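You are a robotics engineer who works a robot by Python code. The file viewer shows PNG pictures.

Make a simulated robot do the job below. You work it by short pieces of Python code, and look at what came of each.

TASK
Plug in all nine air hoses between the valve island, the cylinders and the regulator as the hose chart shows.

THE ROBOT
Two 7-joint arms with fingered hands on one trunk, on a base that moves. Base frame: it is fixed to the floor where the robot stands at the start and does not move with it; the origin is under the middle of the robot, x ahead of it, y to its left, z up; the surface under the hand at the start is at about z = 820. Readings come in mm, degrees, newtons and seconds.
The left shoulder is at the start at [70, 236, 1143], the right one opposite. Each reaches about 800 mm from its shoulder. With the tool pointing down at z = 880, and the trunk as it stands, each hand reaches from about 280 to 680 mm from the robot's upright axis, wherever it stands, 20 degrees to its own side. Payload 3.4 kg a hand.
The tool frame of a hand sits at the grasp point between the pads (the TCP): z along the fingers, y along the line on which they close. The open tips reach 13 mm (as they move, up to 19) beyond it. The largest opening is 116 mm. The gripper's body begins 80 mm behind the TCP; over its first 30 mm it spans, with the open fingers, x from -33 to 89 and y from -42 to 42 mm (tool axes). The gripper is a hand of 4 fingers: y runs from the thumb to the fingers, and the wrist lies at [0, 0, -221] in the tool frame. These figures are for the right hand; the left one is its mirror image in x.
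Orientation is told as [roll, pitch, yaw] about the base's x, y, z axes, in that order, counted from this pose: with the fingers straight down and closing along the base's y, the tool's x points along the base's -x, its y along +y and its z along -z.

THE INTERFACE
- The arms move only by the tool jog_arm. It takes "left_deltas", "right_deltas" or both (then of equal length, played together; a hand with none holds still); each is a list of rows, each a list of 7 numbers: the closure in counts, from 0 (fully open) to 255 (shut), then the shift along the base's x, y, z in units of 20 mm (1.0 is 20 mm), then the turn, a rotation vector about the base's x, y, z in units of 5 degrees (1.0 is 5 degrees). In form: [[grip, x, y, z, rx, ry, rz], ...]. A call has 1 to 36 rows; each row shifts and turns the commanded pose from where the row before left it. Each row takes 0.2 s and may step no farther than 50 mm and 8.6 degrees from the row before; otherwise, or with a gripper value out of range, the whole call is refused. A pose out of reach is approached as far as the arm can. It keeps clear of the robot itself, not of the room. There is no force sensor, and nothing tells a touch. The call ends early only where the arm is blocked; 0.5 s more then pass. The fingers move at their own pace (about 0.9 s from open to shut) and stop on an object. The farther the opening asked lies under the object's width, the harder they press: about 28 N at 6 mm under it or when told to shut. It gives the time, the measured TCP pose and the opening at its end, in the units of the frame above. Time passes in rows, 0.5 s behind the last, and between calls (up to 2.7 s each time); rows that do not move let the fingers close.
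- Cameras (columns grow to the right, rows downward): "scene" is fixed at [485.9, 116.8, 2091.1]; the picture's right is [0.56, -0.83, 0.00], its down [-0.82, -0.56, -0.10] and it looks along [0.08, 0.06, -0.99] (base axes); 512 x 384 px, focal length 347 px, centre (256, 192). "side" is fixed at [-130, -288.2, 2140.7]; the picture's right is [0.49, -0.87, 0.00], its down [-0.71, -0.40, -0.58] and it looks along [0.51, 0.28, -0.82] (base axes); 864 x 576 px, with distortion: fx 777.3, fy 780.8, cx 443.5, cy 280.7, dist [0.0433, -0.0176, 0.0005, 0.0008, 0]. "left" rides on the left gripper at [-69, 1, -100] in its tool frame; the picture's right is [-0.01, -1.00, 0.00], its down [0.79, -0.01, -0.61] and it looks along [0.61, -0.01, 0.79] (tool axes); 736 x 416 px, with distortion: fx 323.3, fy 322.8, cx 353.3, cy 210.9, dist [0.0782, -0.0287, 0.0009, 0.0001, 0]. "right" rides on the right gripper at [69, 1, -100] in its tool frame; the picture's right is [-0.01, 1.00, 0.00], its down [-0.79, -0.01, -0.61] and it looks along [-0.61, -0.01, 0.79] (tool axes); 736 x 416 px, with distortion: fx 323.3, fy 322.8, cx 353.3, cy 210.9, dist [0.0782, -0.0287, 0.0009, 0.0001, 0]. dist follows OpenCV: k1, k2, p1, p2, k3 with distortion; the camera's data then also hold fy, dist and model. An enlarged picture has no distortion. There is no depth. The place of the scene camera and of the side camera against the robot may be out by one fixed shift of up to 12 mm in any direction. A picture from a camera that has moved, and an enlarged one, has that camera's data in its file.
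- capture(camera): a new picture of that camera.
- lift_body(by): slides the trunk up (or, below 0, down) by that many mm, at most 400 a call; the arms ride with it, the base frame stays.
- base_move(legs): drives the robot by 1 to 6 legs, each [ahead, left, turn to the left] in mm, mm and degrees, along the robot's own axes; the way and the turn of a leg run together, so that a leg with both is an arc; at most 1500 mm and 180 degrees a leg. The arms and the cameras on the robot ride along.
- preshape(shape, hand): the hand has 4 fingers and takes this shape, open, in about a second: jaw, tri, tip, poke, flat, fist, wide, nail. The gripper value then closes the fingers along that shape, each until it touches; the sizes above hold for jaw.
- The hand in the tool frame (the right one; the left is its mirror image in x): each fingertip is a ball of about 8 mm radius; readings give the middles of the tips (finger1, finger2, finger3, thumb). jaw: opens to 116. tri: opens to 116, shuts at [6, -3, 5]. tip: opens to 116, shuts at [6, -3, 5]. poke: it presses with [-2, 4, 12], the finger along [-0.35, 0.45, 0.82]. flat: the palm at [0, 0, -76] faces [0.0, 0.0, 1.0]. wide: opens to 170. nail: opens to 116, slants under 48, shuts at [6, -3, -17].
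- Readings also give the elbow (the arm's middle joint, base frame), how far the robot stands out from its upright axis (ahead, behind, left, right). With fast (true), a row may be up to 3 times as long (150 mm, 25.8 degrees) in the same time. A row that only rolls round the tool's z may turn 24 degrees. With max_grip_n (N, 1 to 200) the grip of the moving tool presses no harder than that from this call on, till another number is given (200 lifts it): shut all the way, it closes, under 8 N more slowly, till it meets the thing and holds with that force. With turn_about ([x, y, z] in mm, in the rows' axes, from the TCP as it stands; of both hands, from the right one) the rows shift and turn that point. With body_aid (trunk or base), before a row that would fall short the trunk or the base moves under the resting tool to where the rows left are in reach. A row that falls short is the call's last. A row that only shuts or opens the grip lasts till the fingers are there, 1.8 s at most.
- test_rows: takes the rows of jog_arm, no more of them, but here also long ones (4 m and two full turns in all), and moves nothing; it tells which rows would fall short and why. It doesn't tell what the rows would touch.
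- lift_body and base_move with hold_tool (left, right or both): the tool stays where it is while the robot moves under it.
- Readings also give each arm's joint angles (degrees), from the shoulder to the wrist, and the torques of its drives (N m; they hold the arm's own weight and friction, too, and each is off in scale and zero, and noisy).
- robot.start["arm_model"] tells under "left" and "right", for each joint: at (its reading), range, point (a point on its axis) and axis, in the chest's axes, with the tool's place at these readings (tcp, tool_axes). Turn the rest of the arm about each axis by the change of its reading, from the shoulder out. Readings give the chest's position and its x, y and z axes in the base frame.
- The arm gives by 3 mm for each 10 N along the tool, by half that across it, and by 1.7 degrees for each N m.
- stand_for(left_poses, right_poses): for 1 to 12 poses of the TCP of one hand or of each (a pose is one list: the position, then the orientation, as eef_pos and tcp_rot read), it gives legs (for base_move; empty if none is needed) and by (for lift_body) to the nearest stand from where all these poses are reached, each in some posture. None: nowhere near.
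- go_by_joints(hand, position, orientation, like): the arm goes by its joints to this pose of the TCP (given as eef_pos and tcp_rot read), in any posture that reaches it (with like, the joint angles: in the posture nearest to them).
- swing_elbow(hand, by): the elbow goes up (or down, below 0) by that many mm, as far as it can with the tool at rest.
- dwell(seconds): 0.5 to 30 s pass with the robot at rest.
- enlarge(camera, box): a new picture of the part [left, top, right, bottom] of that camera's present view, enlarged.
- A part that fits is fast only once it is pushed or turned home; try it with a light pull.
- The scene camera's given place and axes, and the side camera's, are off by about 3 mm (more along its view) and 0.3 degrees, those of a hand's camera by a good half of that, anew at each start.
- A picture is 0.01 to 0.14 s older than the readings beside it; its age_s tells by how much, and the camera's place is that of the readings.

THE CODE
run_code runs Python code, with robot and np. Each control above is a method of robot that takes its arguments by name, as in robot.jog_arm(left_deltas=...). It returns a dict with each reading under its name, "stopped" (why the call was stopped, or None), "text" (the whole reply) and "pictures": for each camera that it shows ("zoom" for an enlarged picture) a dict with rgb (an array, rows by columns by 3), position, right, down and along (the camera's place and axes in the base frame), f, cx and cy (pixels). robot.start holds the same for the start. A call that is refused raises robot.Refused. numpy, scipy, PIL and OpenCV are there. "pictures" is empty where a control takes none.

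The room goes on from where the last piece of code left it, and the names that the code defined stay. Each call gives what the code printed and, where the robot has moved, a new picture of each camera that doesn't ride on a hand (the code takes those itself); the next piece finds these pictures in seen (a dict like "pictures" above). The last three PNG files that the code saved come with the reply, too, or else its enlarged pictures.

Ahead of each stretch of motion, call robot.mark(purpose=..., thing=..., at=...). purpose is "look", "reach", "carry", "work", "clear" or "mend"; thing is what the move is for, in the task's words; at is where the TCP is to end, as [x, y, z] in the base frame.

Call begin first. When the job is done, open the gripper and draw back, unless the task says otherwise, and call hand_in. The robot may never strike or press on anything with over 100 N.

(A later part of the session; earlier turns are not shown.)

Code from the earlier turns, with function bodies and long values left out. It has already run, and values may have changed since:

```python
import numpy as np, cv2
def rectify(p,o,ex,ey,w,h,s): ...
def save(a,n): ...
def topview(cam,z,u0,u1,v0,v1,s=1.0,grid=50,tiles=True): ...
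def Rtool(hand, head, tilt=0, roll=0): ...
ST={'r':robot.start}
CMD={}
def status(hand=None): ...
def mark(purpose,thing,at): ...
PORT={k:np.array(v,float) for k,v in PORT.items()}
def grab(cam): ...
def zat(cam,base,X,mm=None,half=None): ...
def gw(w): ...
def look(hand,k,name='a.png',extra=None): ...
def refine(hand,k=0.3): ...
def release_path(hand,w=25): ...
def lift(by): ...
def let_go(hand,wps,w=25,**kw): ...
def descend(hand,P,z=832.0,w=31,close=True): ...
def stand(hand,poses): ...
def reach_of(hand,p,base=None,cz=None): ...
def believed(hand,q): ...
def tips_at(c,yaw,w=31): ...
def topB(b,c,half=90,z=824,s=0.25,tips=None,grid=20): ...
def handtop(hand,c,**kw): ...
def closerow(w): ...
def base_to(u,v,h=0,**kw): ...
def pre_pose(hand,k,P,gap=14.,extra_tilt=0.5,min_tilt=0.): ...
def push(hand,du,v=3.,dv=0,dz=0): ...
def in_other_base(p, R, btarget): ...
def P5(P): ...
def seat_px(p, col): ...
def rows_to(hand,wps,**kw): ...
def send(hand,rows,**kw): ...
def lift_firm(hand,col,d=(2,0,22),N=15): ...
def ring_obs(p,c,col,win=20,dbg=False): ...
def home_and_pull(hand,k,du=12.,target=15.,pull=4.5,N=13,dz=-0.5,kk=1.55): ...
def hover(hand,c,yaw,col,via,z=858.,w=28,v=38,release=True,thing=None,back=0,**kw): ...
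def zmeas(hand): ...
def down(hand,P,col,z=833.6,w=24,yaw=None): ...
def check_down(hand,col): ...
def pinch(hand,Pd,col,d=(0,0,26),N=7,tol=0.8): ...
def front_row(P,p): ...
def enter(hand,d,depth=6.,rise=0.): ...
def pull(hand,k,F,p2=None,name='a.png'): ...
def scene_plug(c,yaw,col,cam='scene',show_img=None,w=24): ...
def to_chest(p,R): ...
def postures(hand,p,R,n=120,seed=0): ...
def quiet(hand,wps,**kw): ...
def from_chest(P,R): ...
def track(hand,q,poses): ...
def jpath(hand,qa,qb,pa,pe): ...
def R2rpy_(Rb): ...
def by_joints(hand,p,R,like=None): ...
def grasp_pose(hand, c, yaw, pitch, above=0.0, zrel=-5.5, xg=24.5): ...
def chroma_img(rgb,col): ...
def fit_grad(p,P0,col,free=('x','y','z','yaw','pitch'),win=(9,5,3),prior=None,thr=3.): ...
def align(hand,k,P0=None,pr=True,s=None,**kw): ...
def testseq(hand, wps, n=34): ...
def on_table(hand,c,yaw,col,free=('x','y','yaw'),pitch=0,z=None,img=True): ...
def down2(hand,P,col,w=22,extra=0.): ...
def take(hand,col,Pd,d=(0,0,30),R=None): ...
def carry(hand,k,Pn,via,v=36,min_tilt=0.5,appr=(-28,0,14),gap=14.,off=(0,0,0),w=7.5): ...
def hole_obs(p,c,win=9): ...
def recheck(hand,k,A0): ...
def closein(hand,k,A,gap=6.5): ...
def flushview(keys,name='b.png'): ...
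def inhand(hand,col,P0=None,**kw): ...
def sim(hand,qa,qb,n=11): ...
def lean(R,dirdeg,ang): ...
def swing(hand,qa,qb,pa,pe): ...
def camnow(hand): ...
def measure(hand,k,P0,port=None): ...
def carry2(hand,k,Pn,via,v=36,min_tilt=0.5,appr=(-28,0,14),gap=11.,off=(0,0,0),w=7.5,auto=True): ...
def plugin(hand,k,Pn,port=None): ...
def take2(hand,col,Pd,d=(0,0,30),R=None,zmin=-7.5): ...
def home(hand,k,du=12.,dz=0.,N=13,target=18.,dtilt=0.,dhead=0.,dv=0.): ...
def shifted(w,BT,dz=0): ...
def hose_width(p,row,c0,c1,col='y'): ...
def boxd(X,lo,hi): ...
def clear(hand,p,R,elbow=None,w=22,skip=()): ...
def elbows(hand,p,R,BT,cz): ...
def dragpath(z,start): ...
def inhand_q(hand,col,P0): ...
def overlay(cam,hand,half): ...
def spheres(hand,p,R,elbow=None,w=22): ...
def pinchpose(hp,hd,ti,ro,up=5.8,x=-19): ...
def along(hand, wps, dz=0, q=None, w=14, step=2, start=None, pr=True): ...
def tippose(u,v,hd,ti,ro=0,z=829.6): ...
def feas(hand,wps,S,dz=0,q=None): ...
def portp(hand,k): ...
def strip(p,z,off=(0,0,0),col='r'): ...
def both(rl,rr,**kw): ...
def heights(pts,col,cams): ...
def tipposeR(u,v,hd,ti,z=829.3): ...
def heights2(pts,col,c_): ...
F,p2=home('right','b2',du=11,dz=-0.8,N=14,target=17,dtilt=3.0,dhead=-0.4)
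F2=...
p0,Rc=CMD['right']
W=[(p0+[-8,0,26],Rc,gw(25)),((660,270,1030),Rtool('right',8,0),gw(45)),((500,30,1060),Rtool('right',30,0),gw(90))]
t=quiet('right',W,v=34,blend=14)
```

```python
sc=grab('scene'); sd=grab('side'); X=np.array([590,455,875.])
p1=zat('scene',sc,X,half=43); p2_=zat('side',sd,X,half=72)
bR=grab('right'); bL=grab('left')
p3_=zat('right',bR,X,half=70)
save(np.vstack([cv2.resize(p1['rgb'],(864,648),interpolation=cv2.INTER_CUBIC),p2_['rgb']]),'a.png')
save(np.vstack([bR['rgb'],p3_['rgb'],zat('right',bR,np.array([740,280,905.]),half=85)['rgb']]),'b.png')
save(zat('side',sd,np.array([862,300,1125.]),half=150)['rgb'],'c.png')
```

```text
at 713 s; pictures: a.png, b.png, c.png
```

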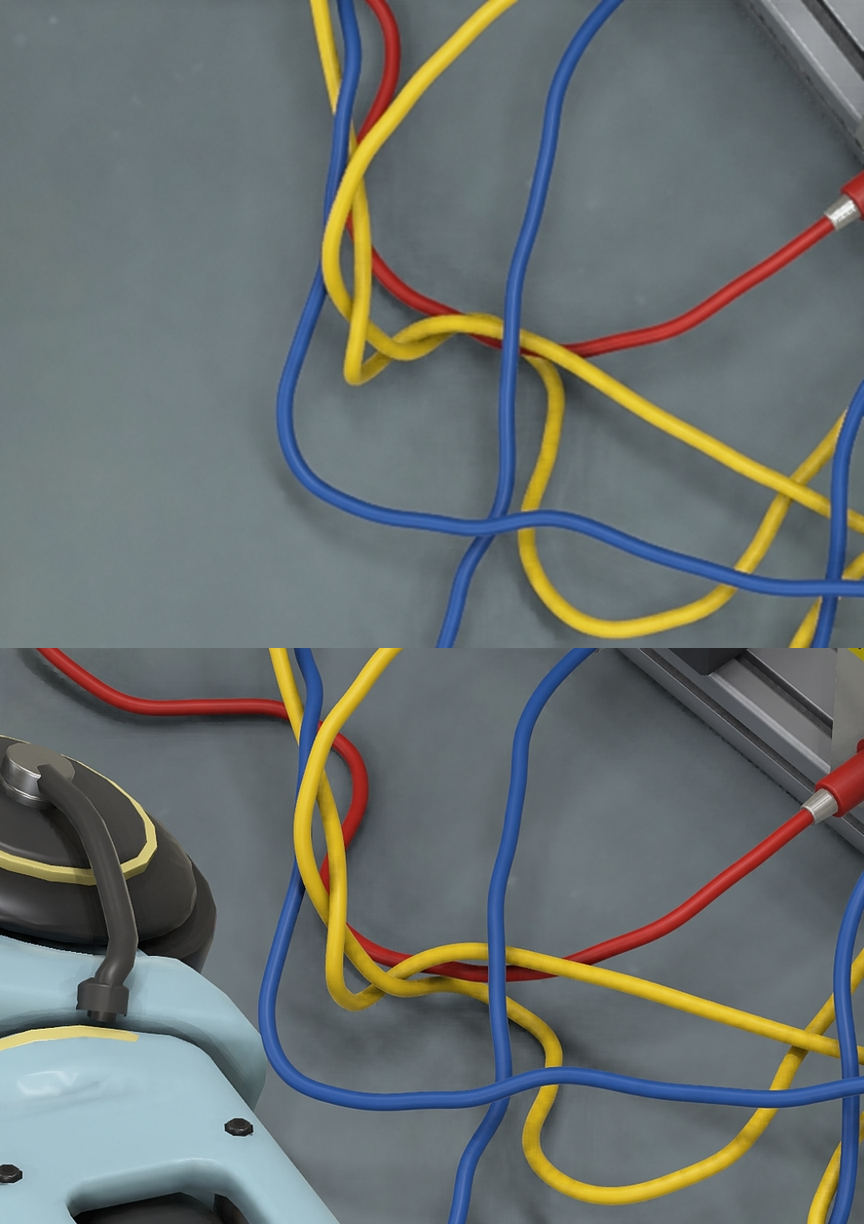

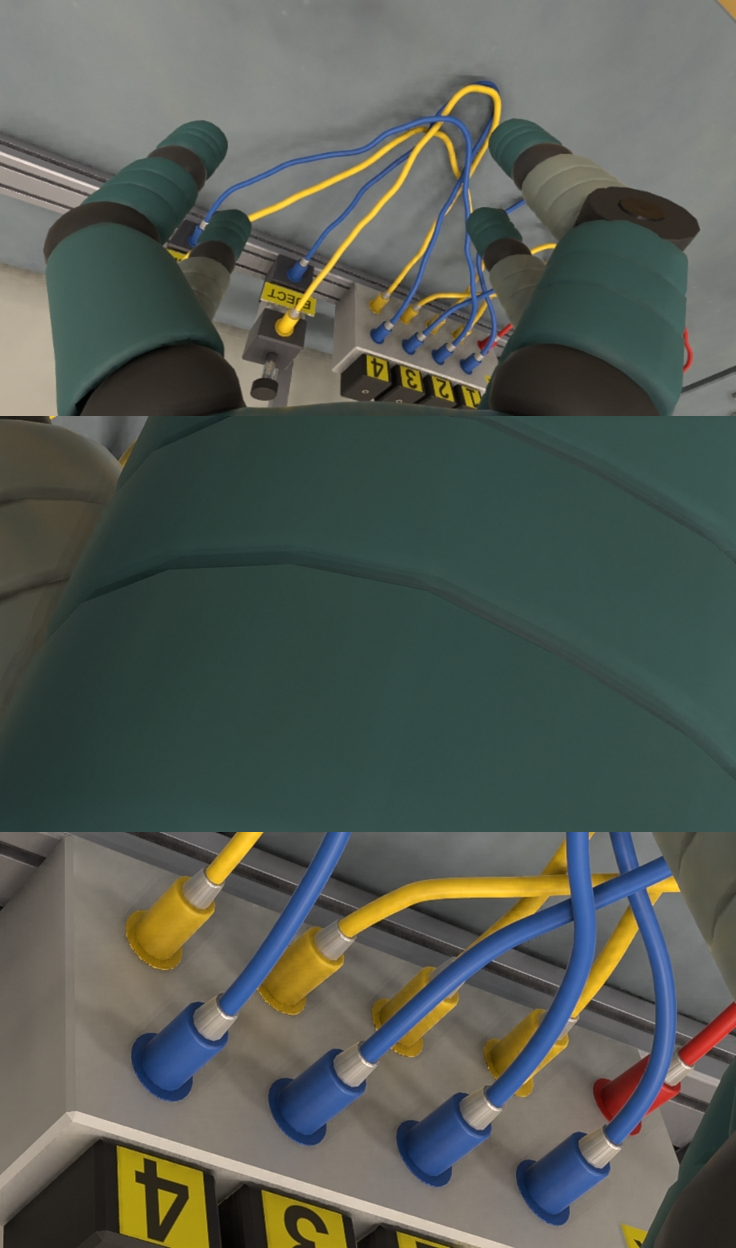

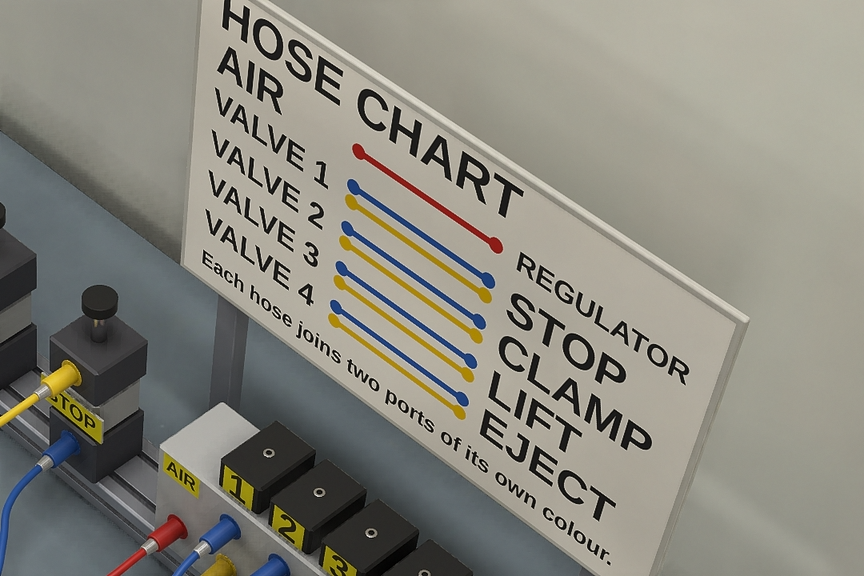

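```python
s0=robot.start['pictures']; n1=robot.capture(camera='scene')['pictures']['scene']['rgb']; n2=robot.capture(camera='side')['pictures']['side']['rgb']
up=lambda a_:cv2.resize(np.ascontiguousarray(a_),None,fx=2,fy=2,interpolation=cv2.INTER_CUBIC)
save(np.vstack([np.hstack([up(s0['scene']['rgb'][0:150,20:300]),up(n1[0:150,20:300])]),np.hstack([up(s0['side']['rgb'][0:170,140:420]),up(n2[0:170,140:420])])]),'a.png')
```

```text
at 713 s; pictures: a.png
```

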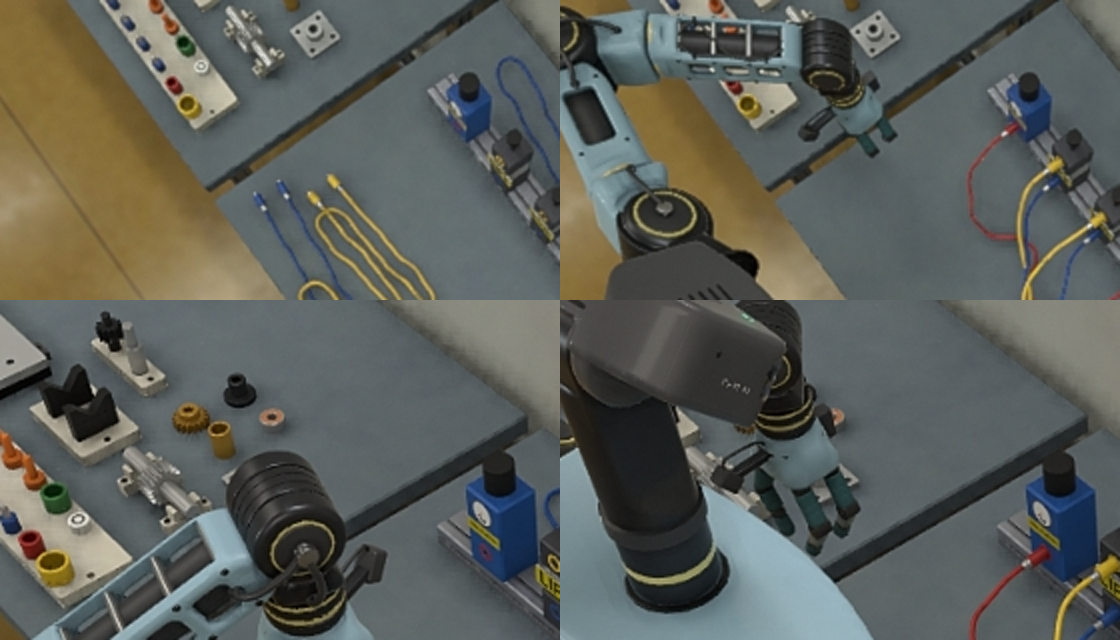

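Request:
hand_in()

```text
Handed in.
```

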